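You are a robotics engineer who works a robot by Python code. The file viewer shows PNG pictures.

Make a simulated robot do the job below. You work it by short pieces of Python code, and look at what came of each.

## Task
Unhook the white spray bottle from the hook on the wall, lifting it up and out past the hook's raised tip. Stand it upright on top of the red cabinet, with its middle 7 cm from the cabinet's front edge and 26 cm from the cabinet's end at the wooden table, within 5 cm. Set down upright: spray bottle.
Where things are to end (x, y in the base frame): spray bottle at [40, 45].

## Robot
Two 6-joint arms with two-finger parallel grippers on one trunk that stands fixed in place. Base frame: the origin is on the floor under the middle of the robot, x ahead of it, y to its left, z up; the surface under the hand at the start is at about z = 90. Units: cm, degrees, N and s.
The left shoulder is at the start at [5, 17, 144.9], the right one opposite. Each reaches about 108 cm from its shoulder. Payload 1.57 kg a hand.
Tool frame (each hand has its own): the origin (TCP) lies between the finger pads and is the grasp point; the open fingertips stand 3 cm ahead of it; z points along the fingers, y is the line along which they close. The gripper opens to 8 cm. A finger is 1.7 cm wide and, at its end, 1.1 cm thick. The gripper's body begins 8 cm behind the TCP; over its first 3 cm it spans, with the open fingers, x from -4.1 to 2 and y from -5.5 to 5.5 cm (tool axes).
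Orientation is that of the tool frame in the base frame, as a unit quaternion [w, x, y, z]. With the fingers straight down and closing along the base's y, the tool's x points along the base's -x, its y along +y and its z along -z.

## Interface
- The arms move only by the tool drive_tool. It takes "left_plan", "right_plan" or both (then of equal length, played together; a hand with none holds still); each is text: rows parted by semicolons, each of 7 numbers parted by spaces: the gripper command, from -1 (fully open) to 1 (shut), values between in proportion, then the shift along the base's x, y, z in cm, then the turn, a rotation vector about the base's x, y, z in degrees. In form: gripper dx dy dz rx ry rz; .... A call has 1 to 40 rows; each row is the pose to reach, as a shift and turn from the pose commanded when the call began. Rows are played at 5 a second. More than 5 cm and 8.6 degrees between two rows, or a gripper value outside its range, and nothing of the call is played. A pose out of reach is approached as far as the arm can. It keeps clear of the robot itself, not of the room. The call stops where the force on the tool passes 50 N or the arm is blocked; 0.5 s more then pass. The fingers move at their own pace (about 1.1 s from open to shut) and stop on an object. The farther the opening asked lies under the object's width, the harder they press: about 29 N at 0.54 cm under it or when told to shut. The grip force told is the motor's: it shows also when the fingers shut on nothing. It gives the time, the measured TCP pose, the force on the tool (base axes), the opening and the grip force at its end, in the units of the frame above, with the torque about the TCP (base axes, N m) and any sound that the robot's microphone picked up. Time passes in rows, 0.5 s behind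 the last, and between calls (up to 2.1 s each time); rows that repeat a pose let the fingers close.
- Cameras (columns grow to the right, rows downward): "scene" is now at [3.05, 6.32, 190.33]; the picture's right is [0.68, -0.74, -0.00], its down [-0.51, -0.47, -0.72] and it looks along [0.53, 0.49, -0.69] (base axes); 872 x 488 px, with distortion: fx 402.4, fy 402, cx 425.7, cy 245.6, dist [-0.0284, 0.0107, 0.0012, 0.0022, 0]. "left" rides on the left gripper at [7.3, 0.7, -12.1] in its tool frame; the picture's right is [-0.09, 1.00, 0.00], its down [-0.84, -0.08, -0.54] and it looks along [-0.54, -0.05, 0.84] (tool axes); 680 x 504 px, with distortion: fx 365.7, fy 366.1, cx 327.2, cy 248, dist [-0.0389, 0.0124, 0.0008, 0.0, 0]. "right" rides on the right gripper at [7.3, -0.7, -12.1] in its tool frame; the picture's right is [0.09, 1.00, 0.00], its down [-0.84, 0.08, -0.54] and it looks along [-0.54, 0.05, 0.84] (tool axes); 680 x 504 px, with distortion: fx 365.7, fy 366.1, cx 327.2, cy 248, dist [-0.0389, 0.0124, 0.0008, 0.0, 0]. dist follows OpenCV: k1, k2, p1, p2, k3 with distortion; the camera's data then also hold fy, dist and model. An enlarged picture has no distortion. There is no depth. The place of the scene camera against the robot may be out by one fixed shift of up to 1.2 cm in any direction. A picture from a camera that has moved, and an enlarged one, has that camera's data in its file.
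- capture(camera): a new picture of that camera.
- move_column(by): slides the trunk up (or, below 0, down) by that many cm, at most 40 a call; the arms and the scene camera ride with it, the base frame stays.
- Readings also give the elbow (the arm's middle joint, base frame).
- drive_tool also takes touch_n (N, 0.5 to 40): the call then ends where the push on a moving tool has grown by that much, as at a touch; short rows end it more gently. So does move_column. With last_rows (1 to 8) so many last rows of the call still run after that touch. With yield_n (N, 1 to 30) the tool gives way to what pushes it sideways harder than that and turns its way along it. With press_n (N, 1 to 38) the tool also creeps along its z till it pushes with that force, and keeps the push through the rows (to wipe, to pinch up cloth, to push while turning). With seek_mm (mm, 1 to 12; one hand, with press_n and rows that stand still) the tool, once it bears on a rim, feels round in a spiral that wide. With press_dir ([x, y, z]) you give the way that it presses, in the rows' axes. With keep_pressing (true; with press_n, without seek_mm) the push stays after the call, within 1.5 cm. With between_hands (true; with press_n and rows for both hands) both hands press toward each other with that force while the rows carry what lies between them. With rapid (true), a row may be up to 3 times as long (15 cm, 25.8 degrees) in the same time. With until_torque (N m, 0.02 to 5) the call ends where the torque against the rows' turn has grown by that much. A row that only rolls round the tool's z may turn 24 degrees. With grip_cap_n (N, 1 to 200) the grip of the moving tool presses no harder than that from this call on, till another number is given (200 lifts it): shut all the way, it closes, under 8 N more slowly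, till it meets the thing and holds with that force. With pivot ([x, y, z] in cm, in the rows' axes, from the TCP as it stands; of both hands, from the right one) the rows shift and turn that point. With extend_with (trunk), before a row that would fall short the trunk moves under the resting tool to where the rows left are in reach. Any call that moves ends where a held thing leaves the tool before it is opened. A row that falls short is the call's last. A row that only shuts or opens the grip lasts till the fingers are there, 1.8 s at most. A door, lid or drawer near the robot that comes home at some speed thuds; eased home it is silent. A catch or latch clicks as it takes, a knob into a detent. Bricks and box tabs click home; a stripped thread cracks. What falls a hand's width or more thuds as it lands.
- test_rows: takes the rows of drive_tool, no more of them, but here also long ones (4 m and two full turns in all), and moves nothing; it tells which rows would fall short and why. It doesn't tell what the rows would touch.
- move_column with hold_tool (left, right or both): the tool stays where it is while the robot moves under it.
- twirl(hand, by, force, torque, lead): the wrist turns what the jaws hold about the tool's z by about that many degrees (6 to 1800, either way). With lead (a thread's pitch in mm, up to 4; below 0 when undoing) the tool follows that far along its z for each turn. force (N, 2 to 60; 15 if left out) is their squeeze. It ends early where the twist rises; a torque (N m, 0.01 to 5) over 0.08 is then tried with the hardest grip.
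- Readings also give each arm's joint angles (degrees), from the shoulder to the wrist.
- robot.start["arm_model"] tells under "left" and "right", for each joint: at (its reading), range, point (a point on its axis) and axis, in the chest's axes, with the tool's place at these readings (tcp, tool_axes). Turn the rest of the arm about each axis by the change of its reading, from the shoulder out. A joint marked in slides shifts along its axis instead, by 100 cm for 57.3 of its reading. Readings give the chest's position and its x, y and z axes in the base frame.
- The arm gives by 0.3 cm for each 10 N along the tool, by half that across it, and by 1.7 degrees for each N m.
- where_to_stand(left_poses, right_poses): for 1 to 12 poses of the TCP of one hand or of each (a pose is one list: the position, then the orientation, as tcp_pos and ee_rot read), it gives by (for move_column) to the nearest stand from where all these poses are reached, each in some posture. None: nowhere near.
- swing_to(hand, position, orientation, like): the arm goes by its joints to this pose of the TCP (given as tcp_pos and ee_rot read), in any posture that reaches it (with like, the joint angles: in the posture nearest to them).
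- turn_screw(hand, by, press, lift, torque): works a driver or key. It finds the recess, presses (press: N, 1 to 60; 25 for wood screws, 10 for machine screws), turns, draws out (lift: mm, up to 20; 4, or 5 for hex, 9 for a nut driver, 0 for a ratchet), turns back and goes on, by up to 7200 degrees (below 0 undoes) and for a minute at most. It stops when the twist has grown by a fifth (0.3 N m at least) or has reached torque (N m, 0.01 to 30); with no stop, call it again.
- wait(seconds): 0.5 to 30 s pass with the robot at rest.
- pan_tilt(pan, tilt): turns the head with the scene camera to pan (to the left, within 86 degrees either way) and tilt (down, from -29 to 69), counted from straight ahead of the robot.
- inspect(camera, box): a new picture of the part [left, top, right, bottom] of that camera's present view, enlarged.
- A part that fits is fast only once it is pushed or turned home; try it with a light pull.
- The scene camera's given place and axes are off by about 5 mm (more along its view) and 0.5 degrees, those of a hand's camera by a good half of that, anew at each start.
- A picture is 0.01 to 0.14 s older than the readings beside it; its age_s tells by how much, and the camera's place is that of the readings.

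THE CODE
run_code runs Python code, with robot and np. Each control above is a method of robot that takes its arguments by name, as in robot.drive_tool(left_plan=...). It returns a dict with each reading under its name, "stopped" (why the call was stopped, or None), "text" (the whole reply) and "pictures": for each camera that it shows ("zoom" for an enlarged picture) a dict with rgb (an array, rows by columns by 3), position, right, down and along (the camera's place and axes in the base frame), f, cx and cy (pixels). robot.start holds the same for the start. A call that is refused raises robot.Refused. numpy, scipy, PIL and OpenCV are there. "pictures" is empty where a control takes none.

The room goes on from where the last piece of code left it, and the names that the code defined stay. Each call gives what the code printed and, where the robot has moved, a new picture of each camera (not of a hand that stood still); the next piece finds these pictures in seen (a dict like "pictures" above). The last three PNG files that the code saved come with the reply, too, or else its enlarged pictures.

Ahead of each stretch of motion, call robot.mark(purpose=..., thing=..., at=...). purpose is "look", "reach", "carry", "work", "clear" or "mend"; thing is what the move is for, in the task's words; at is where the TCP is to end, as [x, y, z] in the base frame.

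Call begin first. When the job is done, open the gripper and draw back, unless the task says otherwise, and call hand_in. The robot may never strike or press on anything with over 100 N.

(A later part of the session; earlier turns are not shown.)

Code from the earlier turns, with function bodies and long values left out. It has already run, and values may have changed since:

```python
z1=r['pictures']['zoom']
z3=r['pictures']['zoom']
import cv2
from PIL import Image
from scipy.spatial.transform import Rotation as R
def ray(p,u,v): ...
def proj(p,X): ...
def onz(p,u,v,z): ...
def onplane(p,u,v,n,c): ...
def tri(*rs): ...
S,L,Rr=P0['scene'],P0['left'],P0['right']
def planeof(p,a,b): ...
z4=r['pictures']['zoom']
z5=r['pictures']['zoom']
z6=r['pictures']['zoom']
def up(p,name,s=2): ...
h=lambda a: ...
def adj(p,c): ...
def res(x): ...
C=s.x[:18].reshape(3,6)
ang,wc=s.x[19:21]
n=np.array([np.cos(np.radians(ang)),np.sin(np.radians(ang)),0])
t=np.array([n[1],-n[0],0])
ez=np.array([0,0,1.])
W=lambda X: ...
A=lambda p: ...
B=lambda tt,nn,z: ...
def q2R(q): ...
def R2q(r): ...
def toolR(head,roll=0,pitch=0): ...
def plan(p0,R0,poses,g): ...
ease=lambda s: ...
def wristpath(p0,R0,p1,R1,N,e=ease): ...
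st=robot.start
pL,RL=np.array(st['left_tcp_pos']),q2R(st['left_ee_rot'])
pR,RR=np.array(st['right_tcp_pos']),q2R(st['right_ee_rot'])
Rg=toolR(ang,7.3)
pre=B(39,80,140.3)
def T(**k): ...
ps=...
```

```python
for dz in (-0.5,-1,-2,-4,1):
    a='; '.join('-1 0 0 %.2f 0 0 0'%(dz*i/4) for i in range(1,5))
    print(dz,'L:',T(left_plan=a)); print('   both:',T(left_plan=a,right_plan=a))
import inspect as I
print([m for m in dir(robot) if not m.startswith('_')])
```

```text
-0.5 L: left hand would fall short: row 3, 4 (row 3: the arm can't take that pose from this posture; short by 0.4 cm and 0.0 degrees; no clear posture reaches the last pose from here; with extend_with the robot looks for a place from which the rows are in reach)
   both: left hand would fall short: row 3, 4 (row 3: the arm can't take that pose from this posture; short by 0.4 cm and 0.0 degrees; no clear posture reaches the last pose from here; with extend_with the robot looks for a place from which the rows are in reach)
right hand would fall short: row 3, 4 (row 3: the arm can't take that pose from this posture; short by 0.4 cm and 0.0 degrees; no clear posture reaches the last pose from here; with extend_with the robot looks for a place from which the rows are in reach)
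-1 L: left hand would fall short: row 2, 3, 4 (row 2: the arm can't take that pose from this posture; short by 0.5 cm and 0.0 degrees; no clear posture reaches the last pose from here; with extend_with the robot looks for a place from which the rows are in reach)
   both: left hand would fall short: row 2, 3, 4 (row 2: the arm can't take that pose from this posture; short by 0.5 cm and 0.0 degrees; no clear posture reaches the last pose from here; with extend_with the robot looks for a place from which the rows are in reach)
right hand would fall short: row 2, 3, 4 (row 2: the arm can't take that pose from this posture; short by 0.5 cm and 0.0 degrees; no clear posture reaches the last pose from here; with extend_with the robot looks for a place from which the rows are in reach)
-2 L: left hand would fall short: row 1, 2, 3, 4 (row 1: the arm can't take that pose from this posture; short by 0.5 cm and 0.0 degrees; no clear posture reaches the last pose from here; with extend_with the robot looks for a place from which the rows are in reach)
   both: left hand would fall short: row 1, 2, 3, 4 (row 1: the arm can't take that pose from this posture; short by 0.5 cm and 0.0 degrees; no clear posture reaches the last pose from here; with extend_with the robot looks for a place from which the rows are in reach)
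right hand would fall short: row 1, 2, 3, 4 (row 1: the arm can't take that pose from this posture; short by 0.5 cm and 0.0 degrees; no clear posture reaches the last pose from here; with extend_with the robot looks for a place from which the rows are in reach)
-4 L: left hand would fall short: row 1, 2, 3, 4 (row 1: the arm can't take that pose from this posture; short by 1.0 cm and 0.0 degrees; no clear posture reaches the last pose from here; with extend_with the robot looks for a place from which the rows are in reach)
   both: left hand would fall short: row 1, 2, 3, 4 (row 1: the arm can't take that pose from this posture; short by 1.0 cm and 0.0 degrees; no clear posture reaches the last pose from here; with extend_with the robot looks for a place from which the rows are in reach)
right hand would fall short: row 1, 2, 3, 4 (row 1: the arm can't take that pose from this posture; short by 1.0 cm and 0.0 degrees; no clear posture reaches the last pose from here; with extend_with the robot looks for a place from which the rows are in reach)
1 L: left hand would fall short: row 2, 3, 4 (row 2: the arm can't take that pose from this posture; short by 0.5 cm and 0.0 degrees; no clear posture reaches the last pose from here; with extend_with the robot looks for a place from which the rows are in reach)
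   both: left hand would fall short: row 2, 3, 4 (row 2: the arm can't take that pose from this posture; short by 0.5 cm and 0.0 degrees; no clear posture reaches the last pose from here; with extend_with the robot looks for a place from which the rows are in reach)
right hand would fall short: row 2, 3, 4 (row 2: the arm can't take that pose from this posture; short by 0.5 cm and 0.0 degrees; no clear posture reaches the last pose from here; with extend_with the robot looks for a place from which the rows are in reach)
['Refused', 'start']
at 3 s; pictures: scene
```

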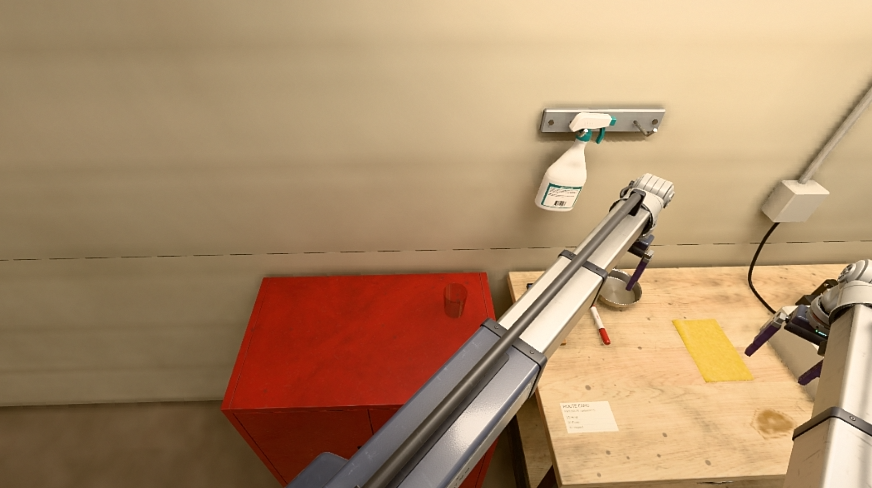

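```python
ps=wristpath(pL,RL,B(39,81,144.81),Rg,20)
print(np.array([W(p+3*r_.apply(ez)) for p,r_ in ps])[::3])
pr=[(pR+np.array([-32,0,0])*ease(i/20),RR) for i in range(1,21)]
lp,rp=plan(pL,RL,ps,-1),plan(pR,RR,pr,-1)
tt=T(left_plan=lp,right_plan=rp);print(tt)
if 'every row' in tt:
    robot.mark(purpose="reach",thing="white spray bottle",at=[float(v) for v in ps[-1][0]])
    st=robot.drive_tool(left_plan=lp,right_plan=rp);print(st['text'])
```

```text
[[ 43.77  68.49 119.81]
 [ 44.44  71.26 120.15]
 [ 45.11  76.16 122.28]
 [ 44.76  81.15 127.3 ]
 [ 43.05  84.14 134.31]
 [ 40.71  84.62 140.87]
 [ 39.13  84.07 144.54]]
every row is in reach
t: 7.9
left_tcp_pos: [84.99, 29.26, 144.89]
left_ee_rot: [0.636, -0.228, 0.669, 0.309]
left_wrist_force: [0.1, 0.3, -0.1]
left_moment: [0.0, -0.01, -0.01]
left_width: 8.0
left_grasp_force: 0.0
left_joint angles: [-2.8, 0.0, 6.7, 7.2, -90.1, -47.5, 83.0]
left_elbow: [59.3, 14.42, 144.95]
right_tcp_pos: [47.4, -17.04, 122.92]
right_ee_rot: [-0.001, -0.001, 1.0, -0.001]
right_wrist_force: [0.0, -0.3, 0.4]
right_moment: [0.0, -0.06, 0.01]
right_width: 8.02
right_grasp_force: 0.1
right_joint angles: [-0.1, 0.0, 0.1, 1.2, 0.0, -90.1, 0.1]
right_elbow: [37.66, -16.84, 144.74]
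left joints allow a turn about the tool's z of: [250.0, -90.0]
right joints allow a turn about the tool's z of: [170.0, -170.0]
trunk travel left (down, up): [-95.4, 1.6]
chest position: [0.11, 0.04, 145.01]
chest axes: [[1.0, 0.0, -0.0004], [0.0, 1.0, 0.0], [0.0004, 0.0, 1.0]]
head pan, tilt: [42.6, 43.9]
at 8 s; pictures: scene, right, left
```

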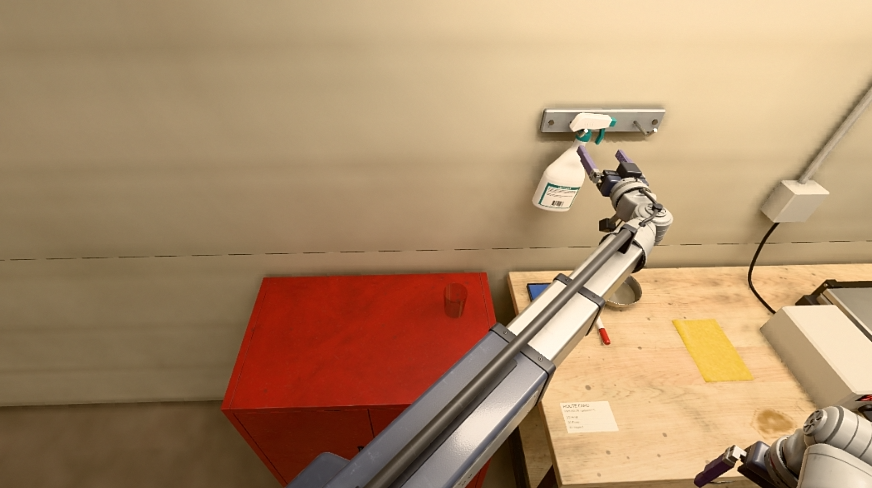

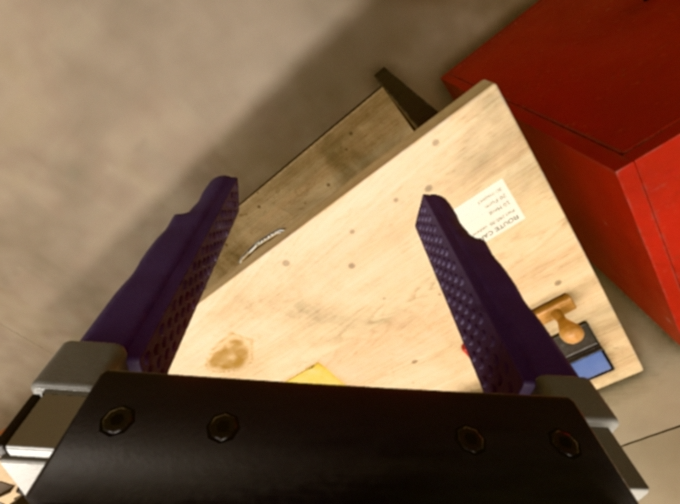

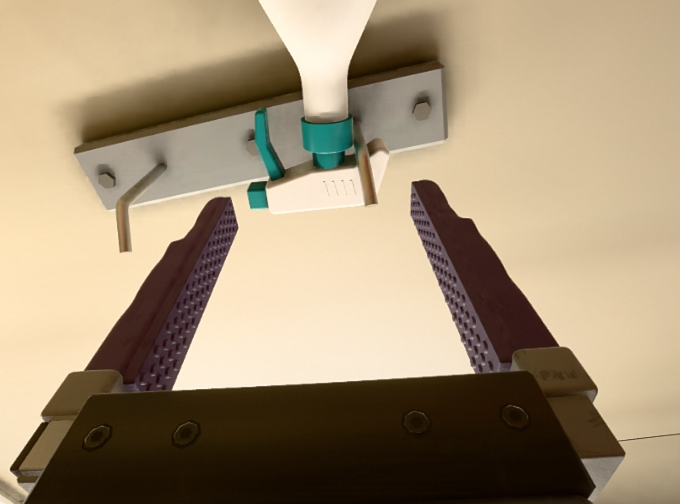

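```python
L1=seen['left'];S1=seen['scene']
zl3=robot.inspect(camera="left",box=[180,0,490,230])['pictures']['zoom']
def rect(p,nn,t0,t1,z0,z1,name,sc=50):
    tt,zz=np.meshgrid(np.arange(t0,t1,1/sc),np.arange(z1,z0,-1/sc))
    X=tt.reshape(-1,1)*t+nn*n+zz.reshape(-1,1)*ez
    D=X-np.array(p['position']);c=np.stack([D@p['right'],D@p['down'],D@p['along']],1)
    x,y=c[:,0]/c[:,2],c[:,1]/c[:,2]
    if 'dist' in p:
        k1,k2,p1,p2,_=p['dist'];r2=x*x+y*y;f=1+k1*r2+k2*r2*r2
        x,y=x*f+2*p1*x*y+p2*(r2+2*x*x),y*f+p1*(r2+2*y*y)+2*p2*x*y
    u=(x*p['f']+p['cx']).reshape(tt.shape).astype('f4');v=(y*p.get('fy',p['f'])+p['cy']).reshape(tt.shape).astype('f4')
    im=cv2.remap(np.ascontiguousarray(p['rgb']),u,v,cv2.INTER_CUBIC);g=im.copy()
    for a in range(int(np.ceil(t0)),int(t1)+1):
        xx=int((a-t0)*sc);cv2.line(g,(xx,0),(xx,im.shape[0]),(0,0,255),1)
    for a in range(int(np.ceil(z0)),int(z1)+1):
        yy=int((z1-a)*sc);cv2.line(g,(0,yy),(im.shape[1],yy),(0,0,255),1)
    im=cv2.addWeighted(im,.75,g,.25,0)
    for a in range(int(np.ceil(t0)),int(t1)+1):cv2.putText(im,str(a),(int((a-t0)*sc)+2,12),0,.45,(0,0,160),1)
    for a in range(int(np.ceil(z0)),int(z1)+1):cv2.putText(im,str(a),(2,int((z1-a)*sc)-2),0,.45,(0,0,160),1)
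    Image.fromarray(im).save(name)
up(zl3,'zl3.png')
rect(zl3,93,31,49,136,151,'rect.png')
print(W(np.array(L1['position'])))
for nm,ps_,a,b in [('boltL',z5,(230,225),(422,111)),('boltR',z6,(558,217),(107,181)),('tipR',z6,(559,291),(125,251)),('tipL',z5,(566,297),(371,204))]:
    X,e=tri(ray(A(ps_),*a),ray(L1,*b));print(nm,W(X),e)
```

```text
[ 37.33  68.86 137.6 ]
boltL [ 31.95  96.38 144.93] [0.1, 0.1]
boltR [ 57.77  96.72 144.9 ] [0.27, 0.27]
tipR [ 52.99  88.26 147.3 ] [0.2, 0.2]
tipL [ 36.99  87.95 147.31] [0.16, 0.16]
at 9 s; pictures: zl3.png, rect.png
```

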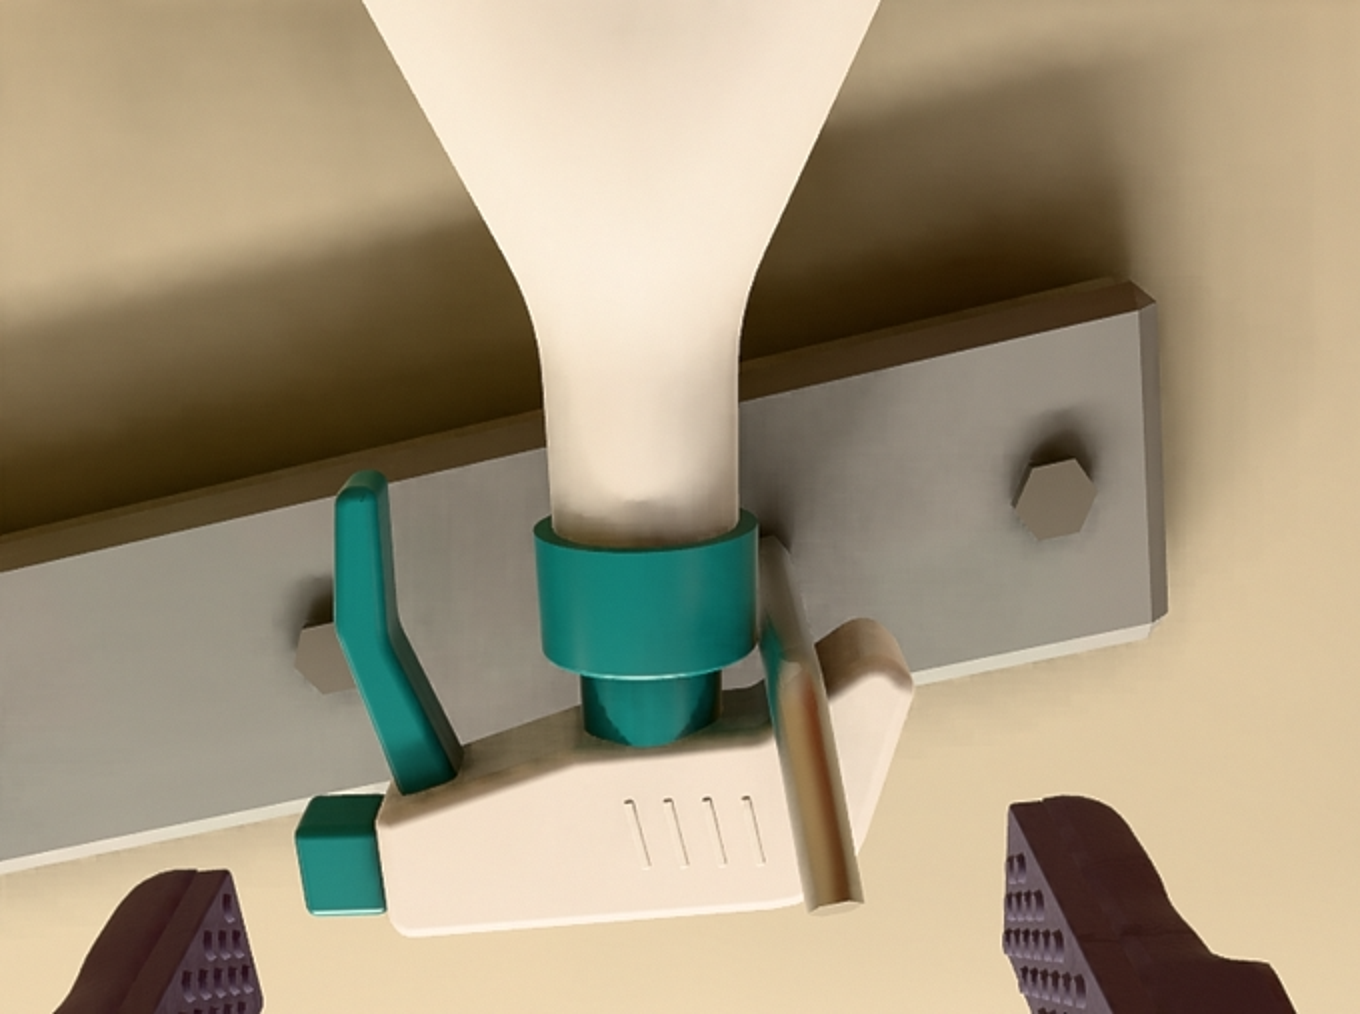

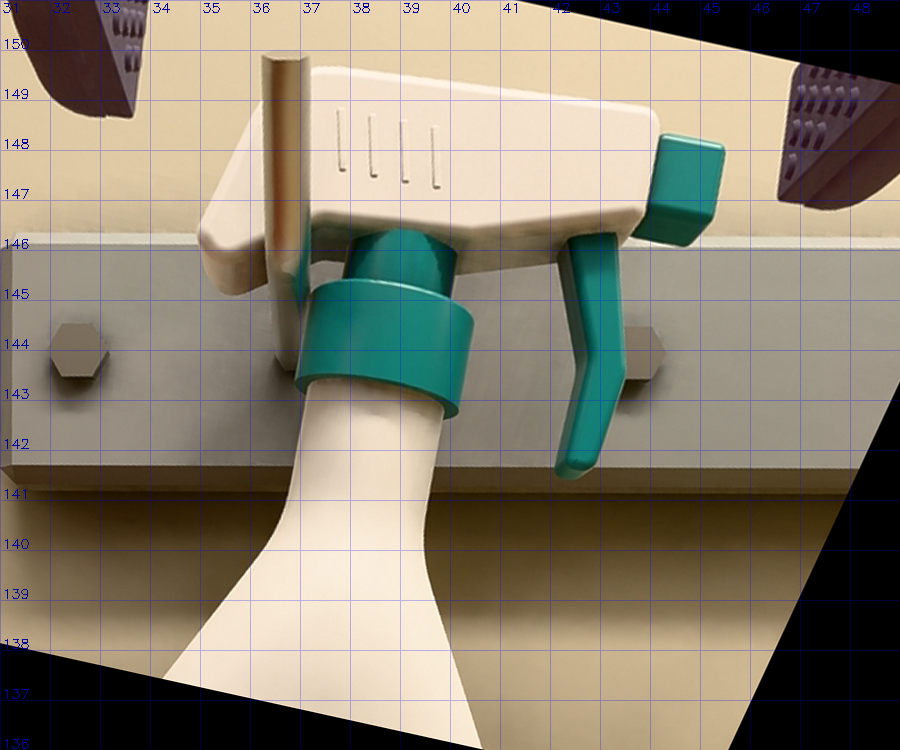

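```python
for nm,a,b in [('rib1 bot',(553,246),(747,798)),('rib4 bot',(625,254),(629,801)),('rib1 top',(561,202),(762,863)),('rib4 top',(633,209),(647,866)),('trig tip',(675,424),(358,485)),('nozzle top front',(860,190),(310,914)),('nozzle bot front',(835,245),(297,835)),('tail',(440,310),(885,672)),('tipL',(566,297),(835,906)),('bolt',(230,225),(1055,499))]:
    X,e=tri(ray(A(z5),*a),ray(zl3,*h(b)));print(nm,W(X),e)
rect(zl3,92.2,31,49,136,151,'rect.png')
rect(A(z1),92.2,28,49,120,151,'rect2.png',sc=32)
# finger outline in tool frame (lower face x=+0.85)
pT,RT=np.array(st['left_tcp_pos']),q2R(st['left_ee_rot']);xa=RT.apply([1,0,0])
for q in [(412,181),(430,180),(441,190),(455,215),(470,219),(478,235),(508,275),(558,346),(500,368)]:
    print(q,RT.inv().apply(onplane(L1,*q,xa,pT@xa+.85)-pT))
print(W(pT),W(RT.apply(ez)),W(xa))
```

```text
rib1 bot [ 37.89  91.19 146.93] [0.12, 0.12]
rib4 bot [ 39.7   91.29 146.65] [0.17, 0.17]
rib1 top [ 37.82  91.25 148.04] [0.08, 0.08]
rib4 top [ 39.63  91.37 147.78] [0.13, 0.13]
trig tip [ 42.6   92.11 141.58] [0.31, 0.31]
nozzle top front [ 45.39  92.2  147.81] [0.17, 0.17]
nozzle bot front [ 45.16  92.14 146.42] [0.22, 0.22]
tail [ 35.56  91.04 145.39] [0.08, 0.08]
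tipL [ 36.97  87.89 147.35] [0.15, 0.15]
bolt [ 31.95  96.37 144.94] [0.09, 0.09]
(412, 181) [0.85 3.95 3.09]
(430, 180) [0.85 4.74 3.03]
(441, 190) [0.85 4.93 1.91]
(455, 215) [ 0.85  4.86 -0.3 ]
(470, 219) [ 0.85  5.28 -0.68]
(478, 235) [ 0.85  5.18 -1.78]
(508, 275) [ 0.85  5.27 -3.98]
(558, 346) [ 0.85  5.31 -6.59]
(500, 368) [ 0.85  3.84 -7.06]
[ 39.02  80.97 144.89] [-0.  1.  0.] [-0.12  0.   -0.99]
at 9 s; pictures: rect.png, rect2.png
```

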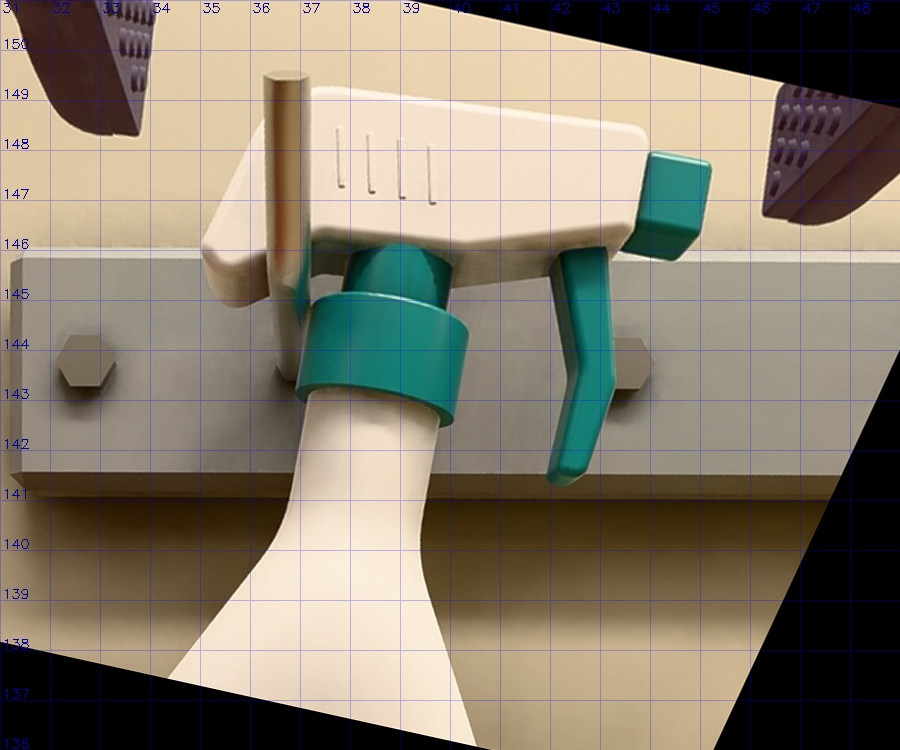

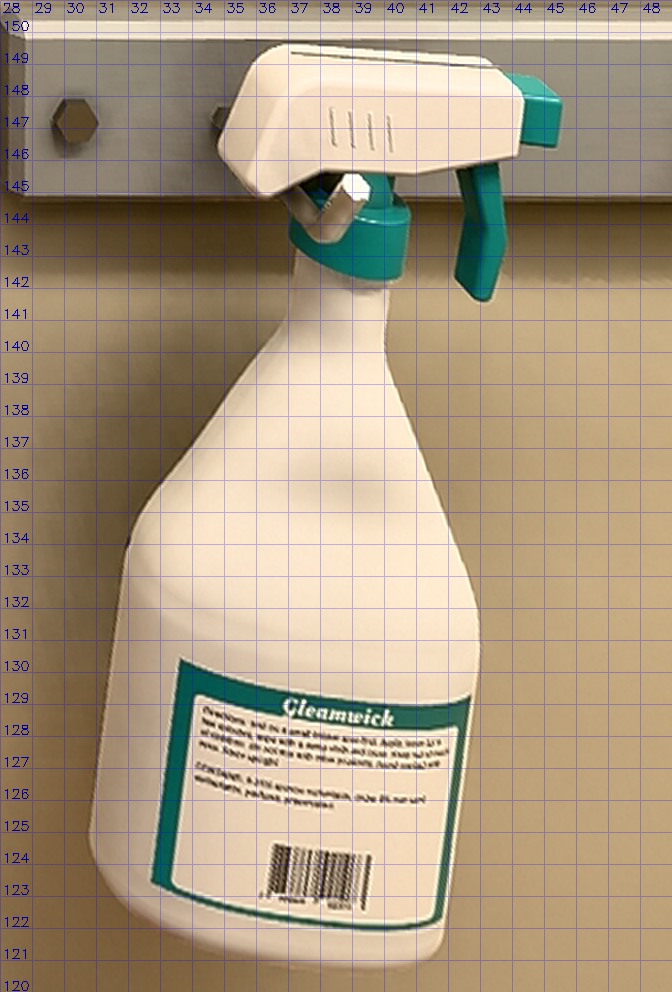

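```python
G=B(38.25,91.9,141.45)
robot.mark(purpose="reach",thing="white spray bottle",at=[float(v) for v in G])
st=robot.move_column(by=-3.45);print(st['text'])
zl4=robot.inspect(camera="left",box=[180,30,490,260])['pictures']['zoom']
rect(zl4,92.4,31,49,134,151,'rect.png')
up(zl4,'zl4.png')
```

```text
t: 10.4
left_tcp_pos: [84.7, 29.39, 141.47]
left_ee_rot: [0.637, -0.228, 0.669, 0.308]
left_wrist_force: [-0.4, -0.4, -0.5]
left_moment: [0.03, 0.0, -0.02]
left_width: 8.0
left_grasp_force: 0.1
left_joint angles: [-2.8, 0.0, 6.7, 7.2, -90.2, -47.5, 83.1]
left_elbow: [58.99, 14.33, 141.35]
right_tcp_pos: [47.37, -16.89, 119.31]
right_ee_rot: [-0.001, -0.001, 1.0, -0.001]
right_wrist_force: [-0.1, -0.8, -0.5]
right_moment: [0.02, -0.01, -0.01]
right_width: 8.02
right_grasp_force: 0.1
right_joint angles: [-0.1, 0.0, 0.1, 1.2, 0.0, -90.1, 0.1]
right_elbow: [37.08, -16.9, 141.33]
trunk travel left (down, up): [-92.0, 5.0]
chest position: [0.04, -0.11, 141.25]
chest axes: [[1.0, 0.0, -0.0003], [0.0, 1.0, 0.0], [0.0003, 0.0, 1.0]]
head pan, tilt: [42.6, 43.9]
at 10 s; pictures: scene, right, left, rect.png, zl4.png
```

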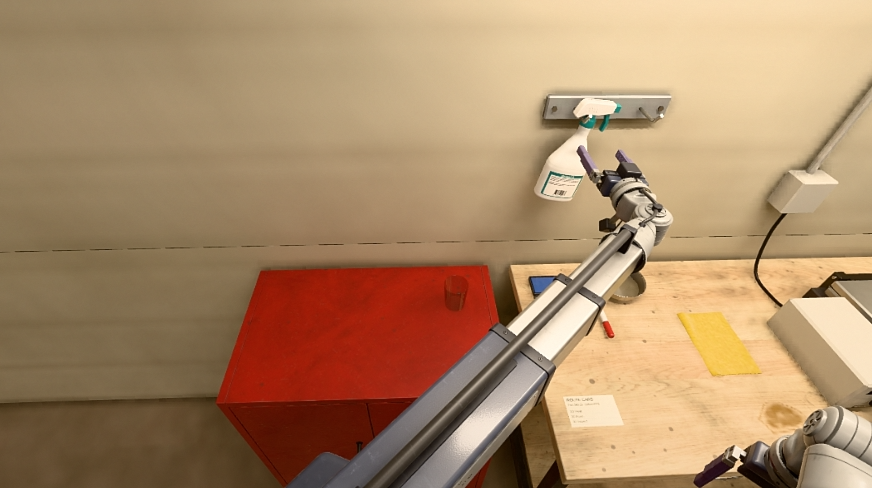

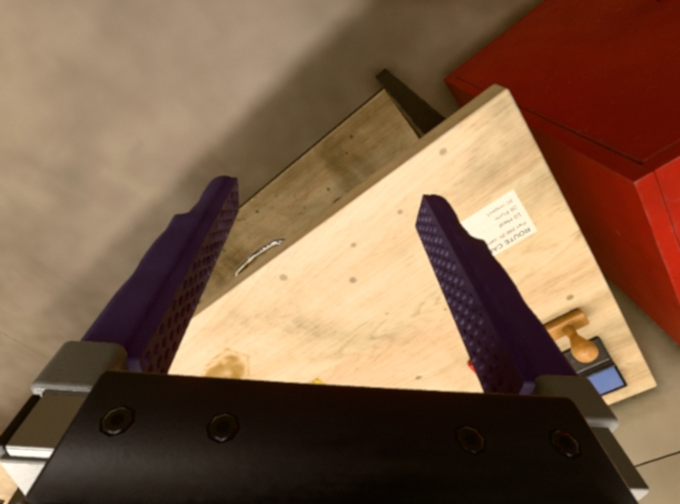

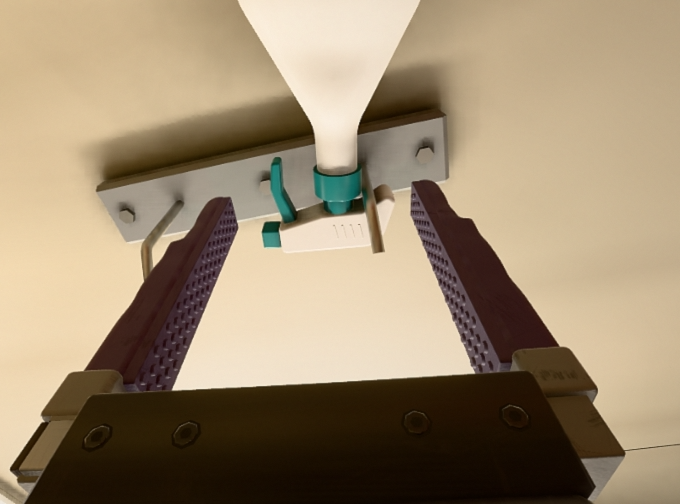

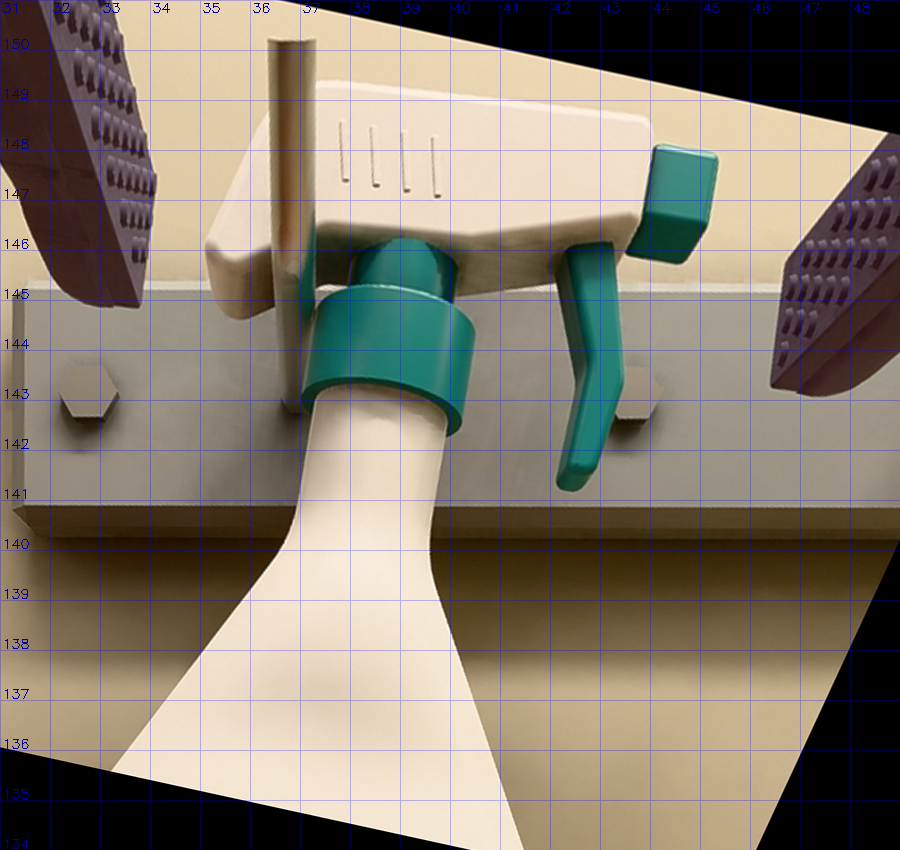

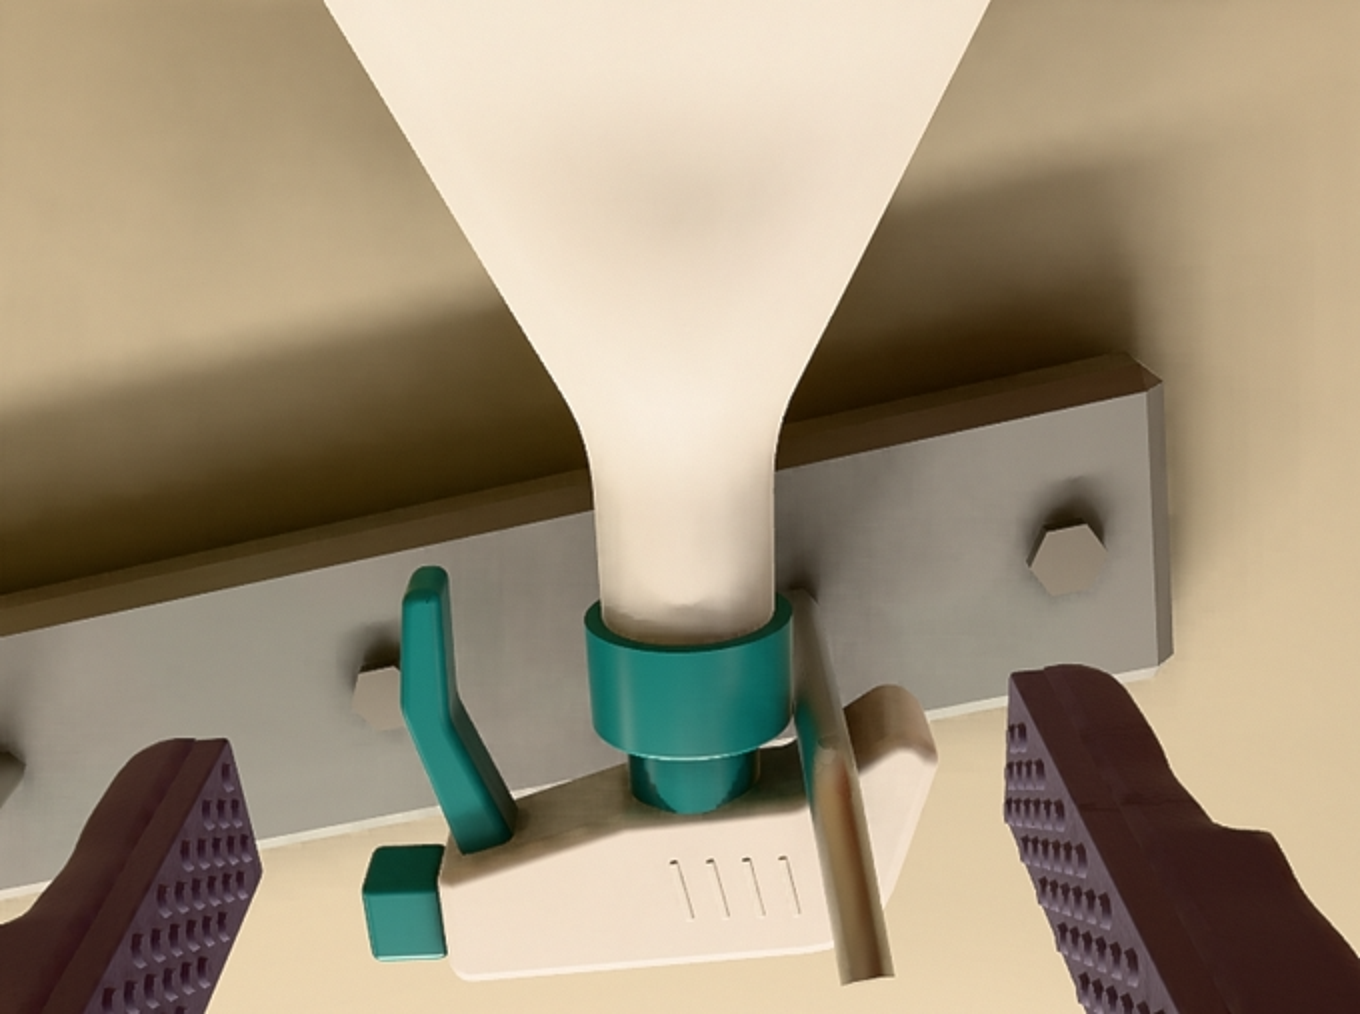

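```python
d=B(-0.68,11.0,0)
R8=toolR(ang,7.9)
rv=(R8*Rg.inv()).as_rotvec()
ps=[(d*ease(i/14),R.from_rotvec(rv*ease(i/14))*Rg) for i in range(1,15)]
lp=plan(np.zeros(3),Rg,ps,-0.05)
tt=T(left_plan=lp);print(tt)
if 'every row' in tt:
    st=robot.drive_tool(left_plan=lp);print(st['text']);print(W(np.array(st['left_tcp_pos'])))
    zs=robot.inspect(camera="scene",box=[550,85,660,175])['pictures']['zoom']
    rect(st['pictures']['left'],92.4,31,49,134,151,'rect.png');up(zs,'zs.png',1)
```

```text
every row is in reach
t: 13.7
left_tcp_pos: [92.17, 37.5, 141.39]
left_ee_rot: [0.636, -0.225, 0.669, 0.312]
left_wrist_force: [-0.3, 0.0, 0.3]
left_moment: [0.0, 0.03, -0.01]
left_width: 4.2
left_grasp_force: 0.1
left_joint angles: [4.0, 0.0, 8.8, 9.3, -90.3, -40.7, 82.7]
left_elbow: [66.36, 21.29, 141.46]
right_tcp_pos: [47.39, -16.89, 119.3]
right_ee_rot: [-0.001, -0.001, 1.0, -0.001]
right_wrist_force: [0.0, 0.7, 0.4]
right_moment: [0.02, 0.0, 0.0]
right_width: 8.02
right_grasp_force: 0.1
right_joint angles: [-0.1, 0.0, 0.1, 1.2, 0.0, -90.1, 0.1]
right_elbow: [37.2, -16.89, 141.33]
left joints allow a turn about the tool's z of: [250.0, -90.0]
trunk travel left (down, up): [-92.0, 5.0]
chest position: [0.06, -0.1, 141.24]
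chest axes: [[1.0, 0.0, -0.0005], [0.0, 1.0, -0.0001], [0.0005, 0.0001, 1.0]]
head pan, tilt: [42.6, 43.9]
[ 38.22  91.87 141.39]
Traceback (most recent call last):
  File "code14", line 10, in <module>
    rect(st['pictures']['left'],92.4,31,49,134,151,'rect.png');up(zs,'zs.png',1)
         ~~~~~~~~~~~~~~^^^^^^^^
KeyError: 'left'
at 14 s; pictures: scene, left, 089_zoom.png
```

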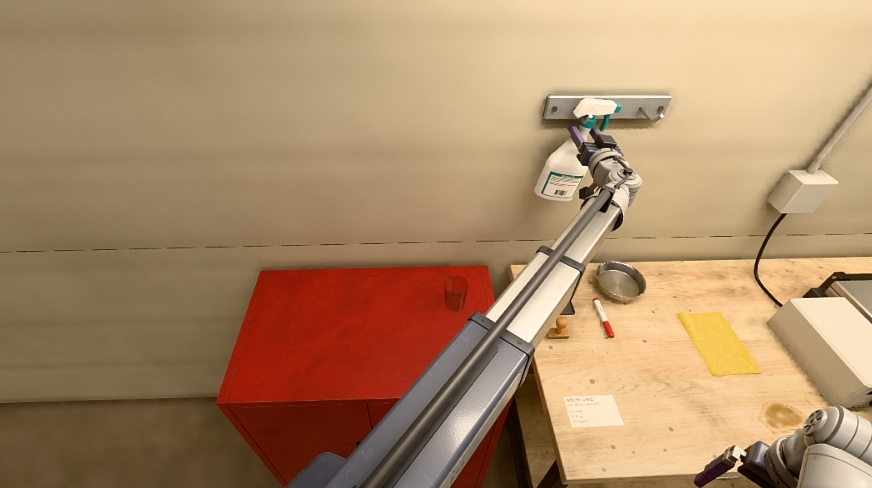

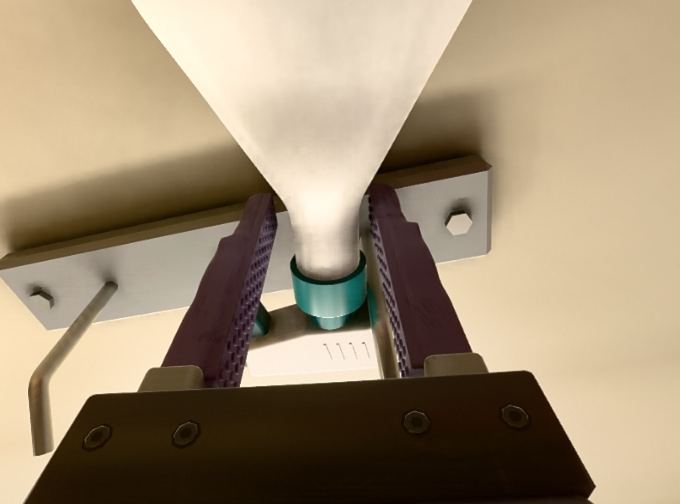

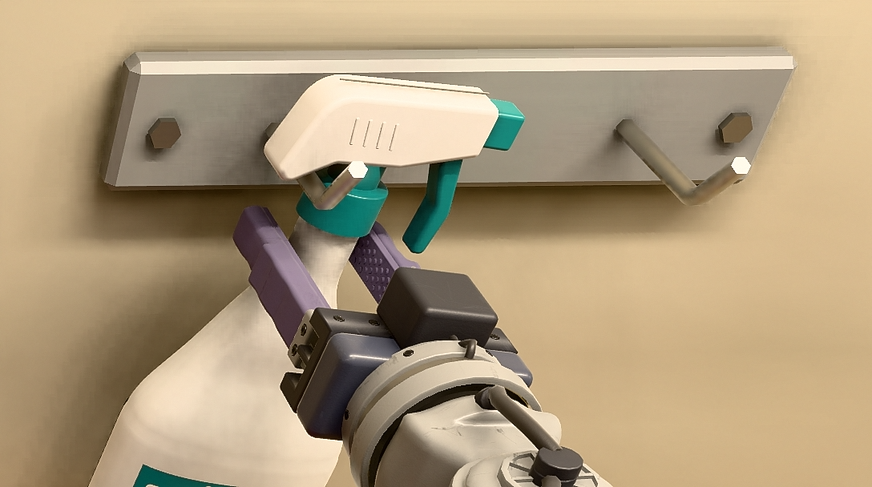

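```python
L2=seen['left']
zl5=robot.inspect(camera="left",box=[200,160,460,385])['pictures']['zoom']
up(zl5,'zl5.png')
rect(L2,92.4,31,49,134,151,'rect.png')
pT,RT=np.array(st['left_tcp_pos']),q2R(st['left_ee_rot'])
print(proj(A(zs),np.array([pT+RT.apply(v) for v in [(-.85,2.1,3),(-.85,3.1,3),(.85,3.1,3)]])))
```

```text
[[255.22 202.09]
 [234.   199.6 ]
 [219.72 234.62]]
at 14 s; pictures: zl5.png, rect.png
```

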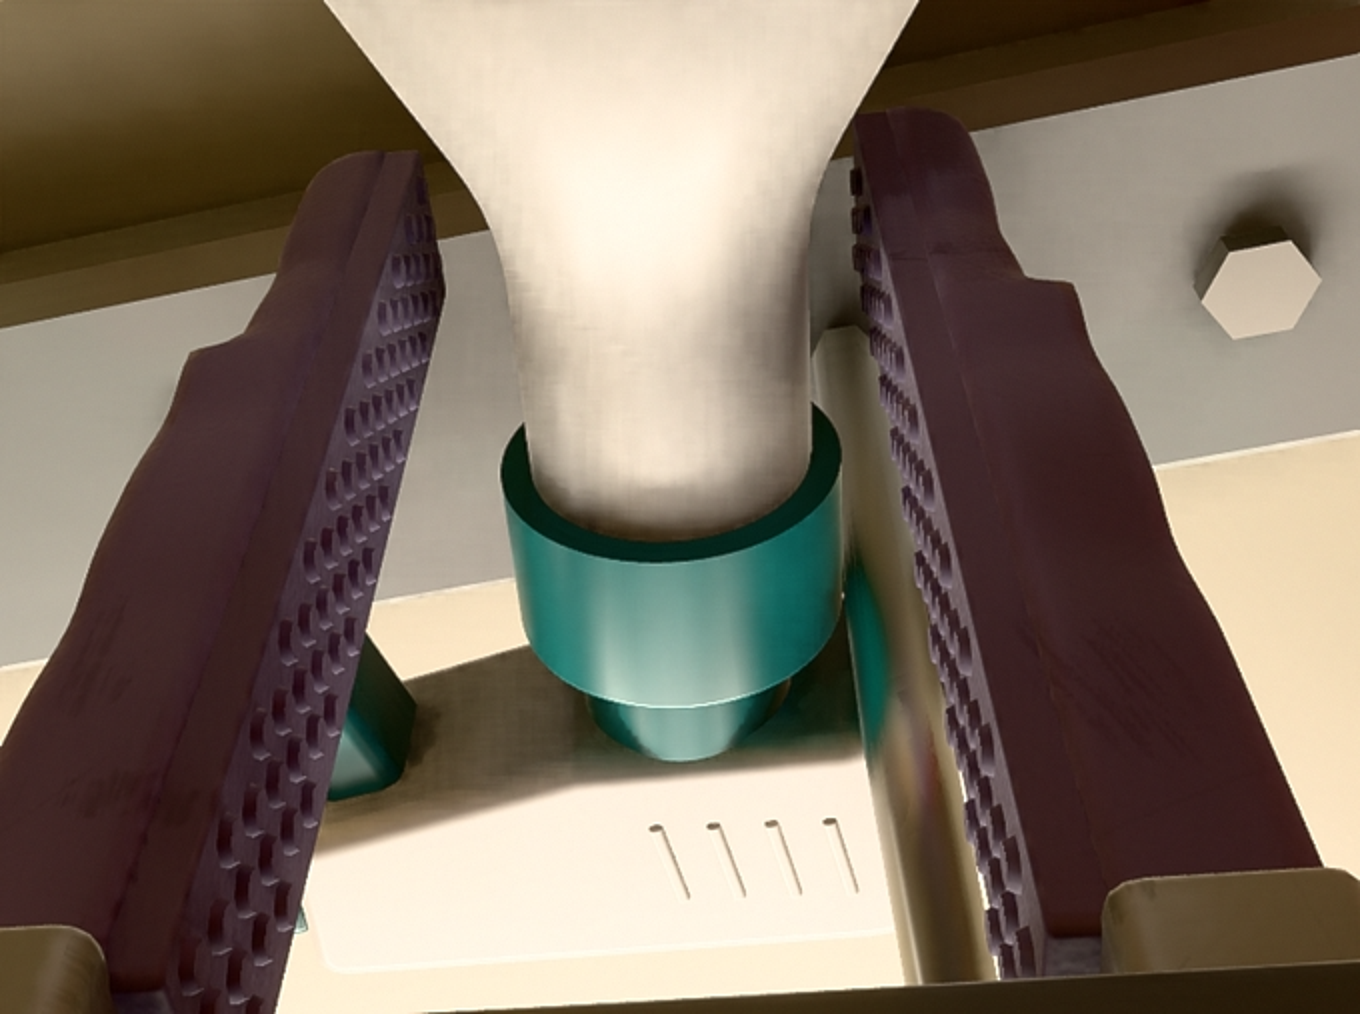

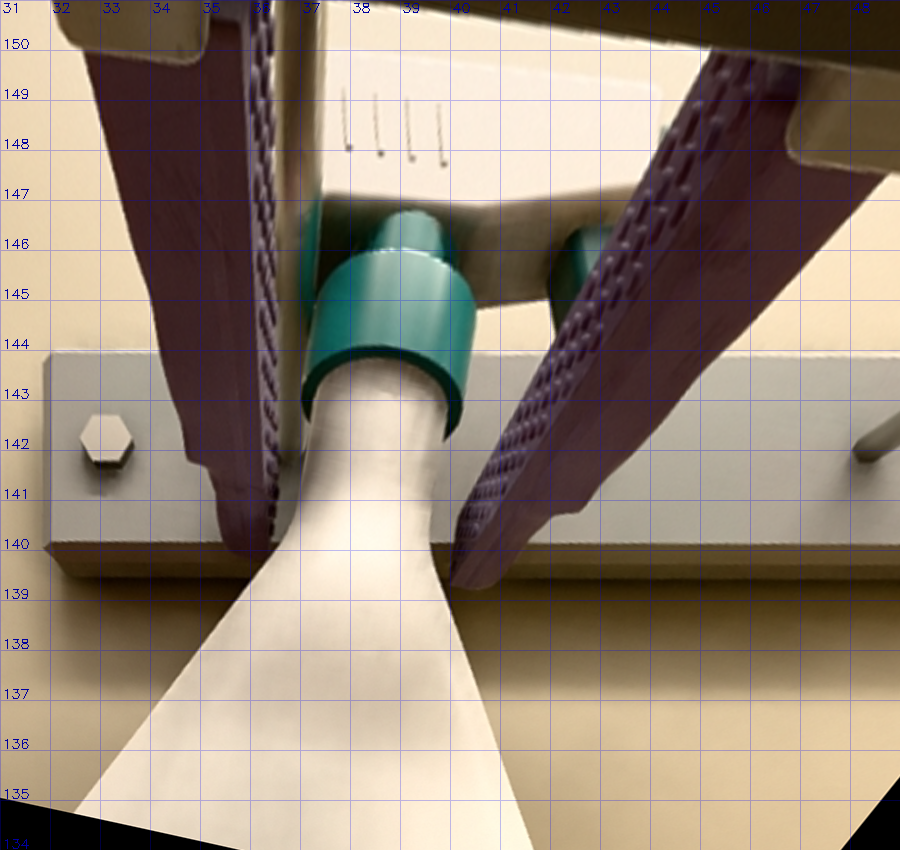

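```python
st=robot.drive_tool(left_plan="1 0 0 0 0 0 0");print(st['text'])
zs=robot.inspect(camera="scene",box=[550,85,660,175])['pictures']['zoom']
```

```text
t: 14.7
left_tcp_pos: [92.05, 37.45, 141.41]
left_ee_rot: [0.636, -0.225, 0.669, 0.312]
left_wrist_force: [-1.4, 2.3, 1.8]
left_mean force: [-0.26, 0.86, 0.98]
left_moment: [0.0, -0.04, 0.02]
left_width: 2.98
left_grasp_force: 29.0
left_joint angles: [4.0, 0.0, 8.8, 9.3, -90.3, -40.7, 82.7]
left_elbow: [66.36, 21.29, 141.46]
right_tcp_pos: [47.35, -16.85, 119.32]
right_ee_rot: [-0.001, -0.001, 1.0, -0.001]
right_wrist_force: [-0.4, 0.4, -0.7]
right_mean force: [0.01, 0.03, 0.07]
right_moment: [0.0, 0.01, -0.03]
right_width: 8.02
right_grasp_force: 0.0
right_joint angles: [-0.1, 0.0, 0.1, 1.2, 0.0, -90.1, 0.1]
right_elbow: [37.44, -16.95, 141.07]
left joints allow a turn about the tool's z of: [250.0, -90.0]
trunk travel left (down, up): [-92.0, 5.0]
chest position: [0.01, -0.06, 141.25]
chest axes: [[1.0, 0.0001, -0.0002], [-0.0001, 1.0, -0.0004], [0.0002, 0.0004, 1.0]]
head pan, tilt: [42.6, 43.9]
at 15 s; pictures: scene, left, 093_zoom.png
```

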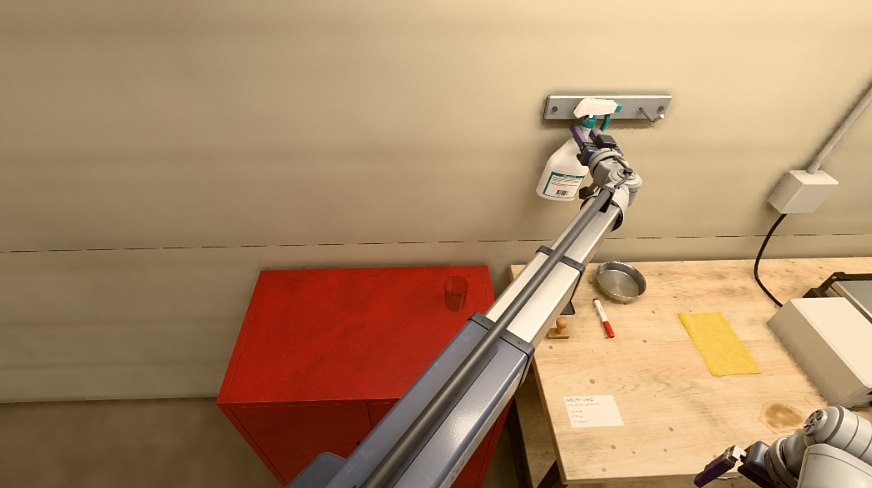

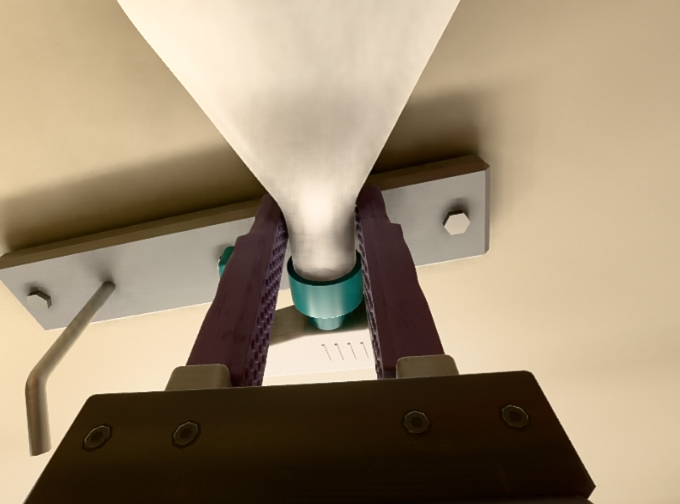

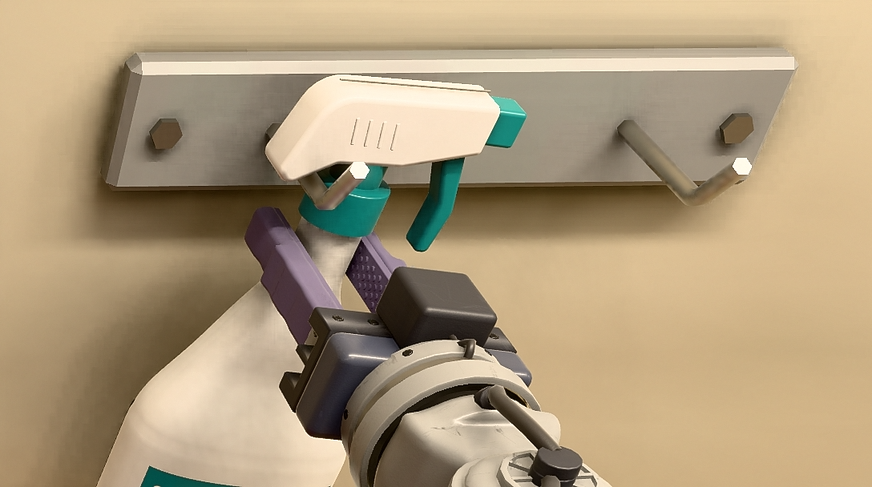

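```python
way=[(0.05,0.2),(0.14,0.5),(0.28,0.85),(0.55,1.1),(0.95,1.25),(1.45,1.33),(1.95,1.38),(2.3,1.42),(2.45,1.45)]
ps=[(B(a,-0.3*b,b),R.from_rotvec(t*np.arcsin(b/22))*R8) for a,b in way]
lp=plan(np.zeros(3),R8,ps,1)
tt=T(left_plan=lp);print(tt)
if 'every row' in tt:
    robot.mark(purpose="carry",thing="white spray bottle",at=[float(v) for v in B(40.7,91.4,144.9)])
    st=robot.drive_tool(left_plan=lp);print(st['text']);print(W(np.array(st['left_tcp_pos'])))
    Rc=ps[-1][1]
    zs=robot.inspect(camera="scene",box=[550,85,660,175])['pictures']['zoom']
```

```text
every row is in reach
t: 17.4
left_tcp_pos: [93.58, 35.64, 142.81]
left_ee_rot: [0.656, -0.214, 0.647, 0.324]
left_wrist_force: [0.4, -0.3, -7.8]
left_moment: [-0.16, 0.0, 0.01]
left_width: 2.98
left_grasp_force: 28.9
left_joint angles: [2.4, 0.0, 9.2, 9.7, -96.1, -42.4, 86.7]
left_elbow: [67.76, 19.67, 141.4]
right_tcp_pos: [47.45, -16.84, 119.34]
right_ee_rot: [-0.001, -0.001, 1.0, -0.001]
right_wrist_force: [-0.3, 0.2, 0.0]
right_moment: [0.03, -0.02, -0.02]
right_width: 8.02
right_grasp_force: 0.0
right_joint angles: [-0.1, 0.0, 0.1, 1.2, 0.0, -90.1, 0.1]
right_elbow: [37.22, -17.08, 141.49]
left joints allow a turn about the tool's z of: [250.0, -80.0]
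trunk travel left (down, up): [-92.0, 5.0]
chest position: [0.1, -0.05, 141.34]
chest axes: [[1.0, 0.0, -0.0012], [0.0, 1.0, -0.0004], [0.0012, 0.0004, 1.0]]
head pan, tilt: [42.6, 43.9]
[ 40.54  91.57 142.81]
at 17 s; pictures: scene, left, 097_zoom.png
```

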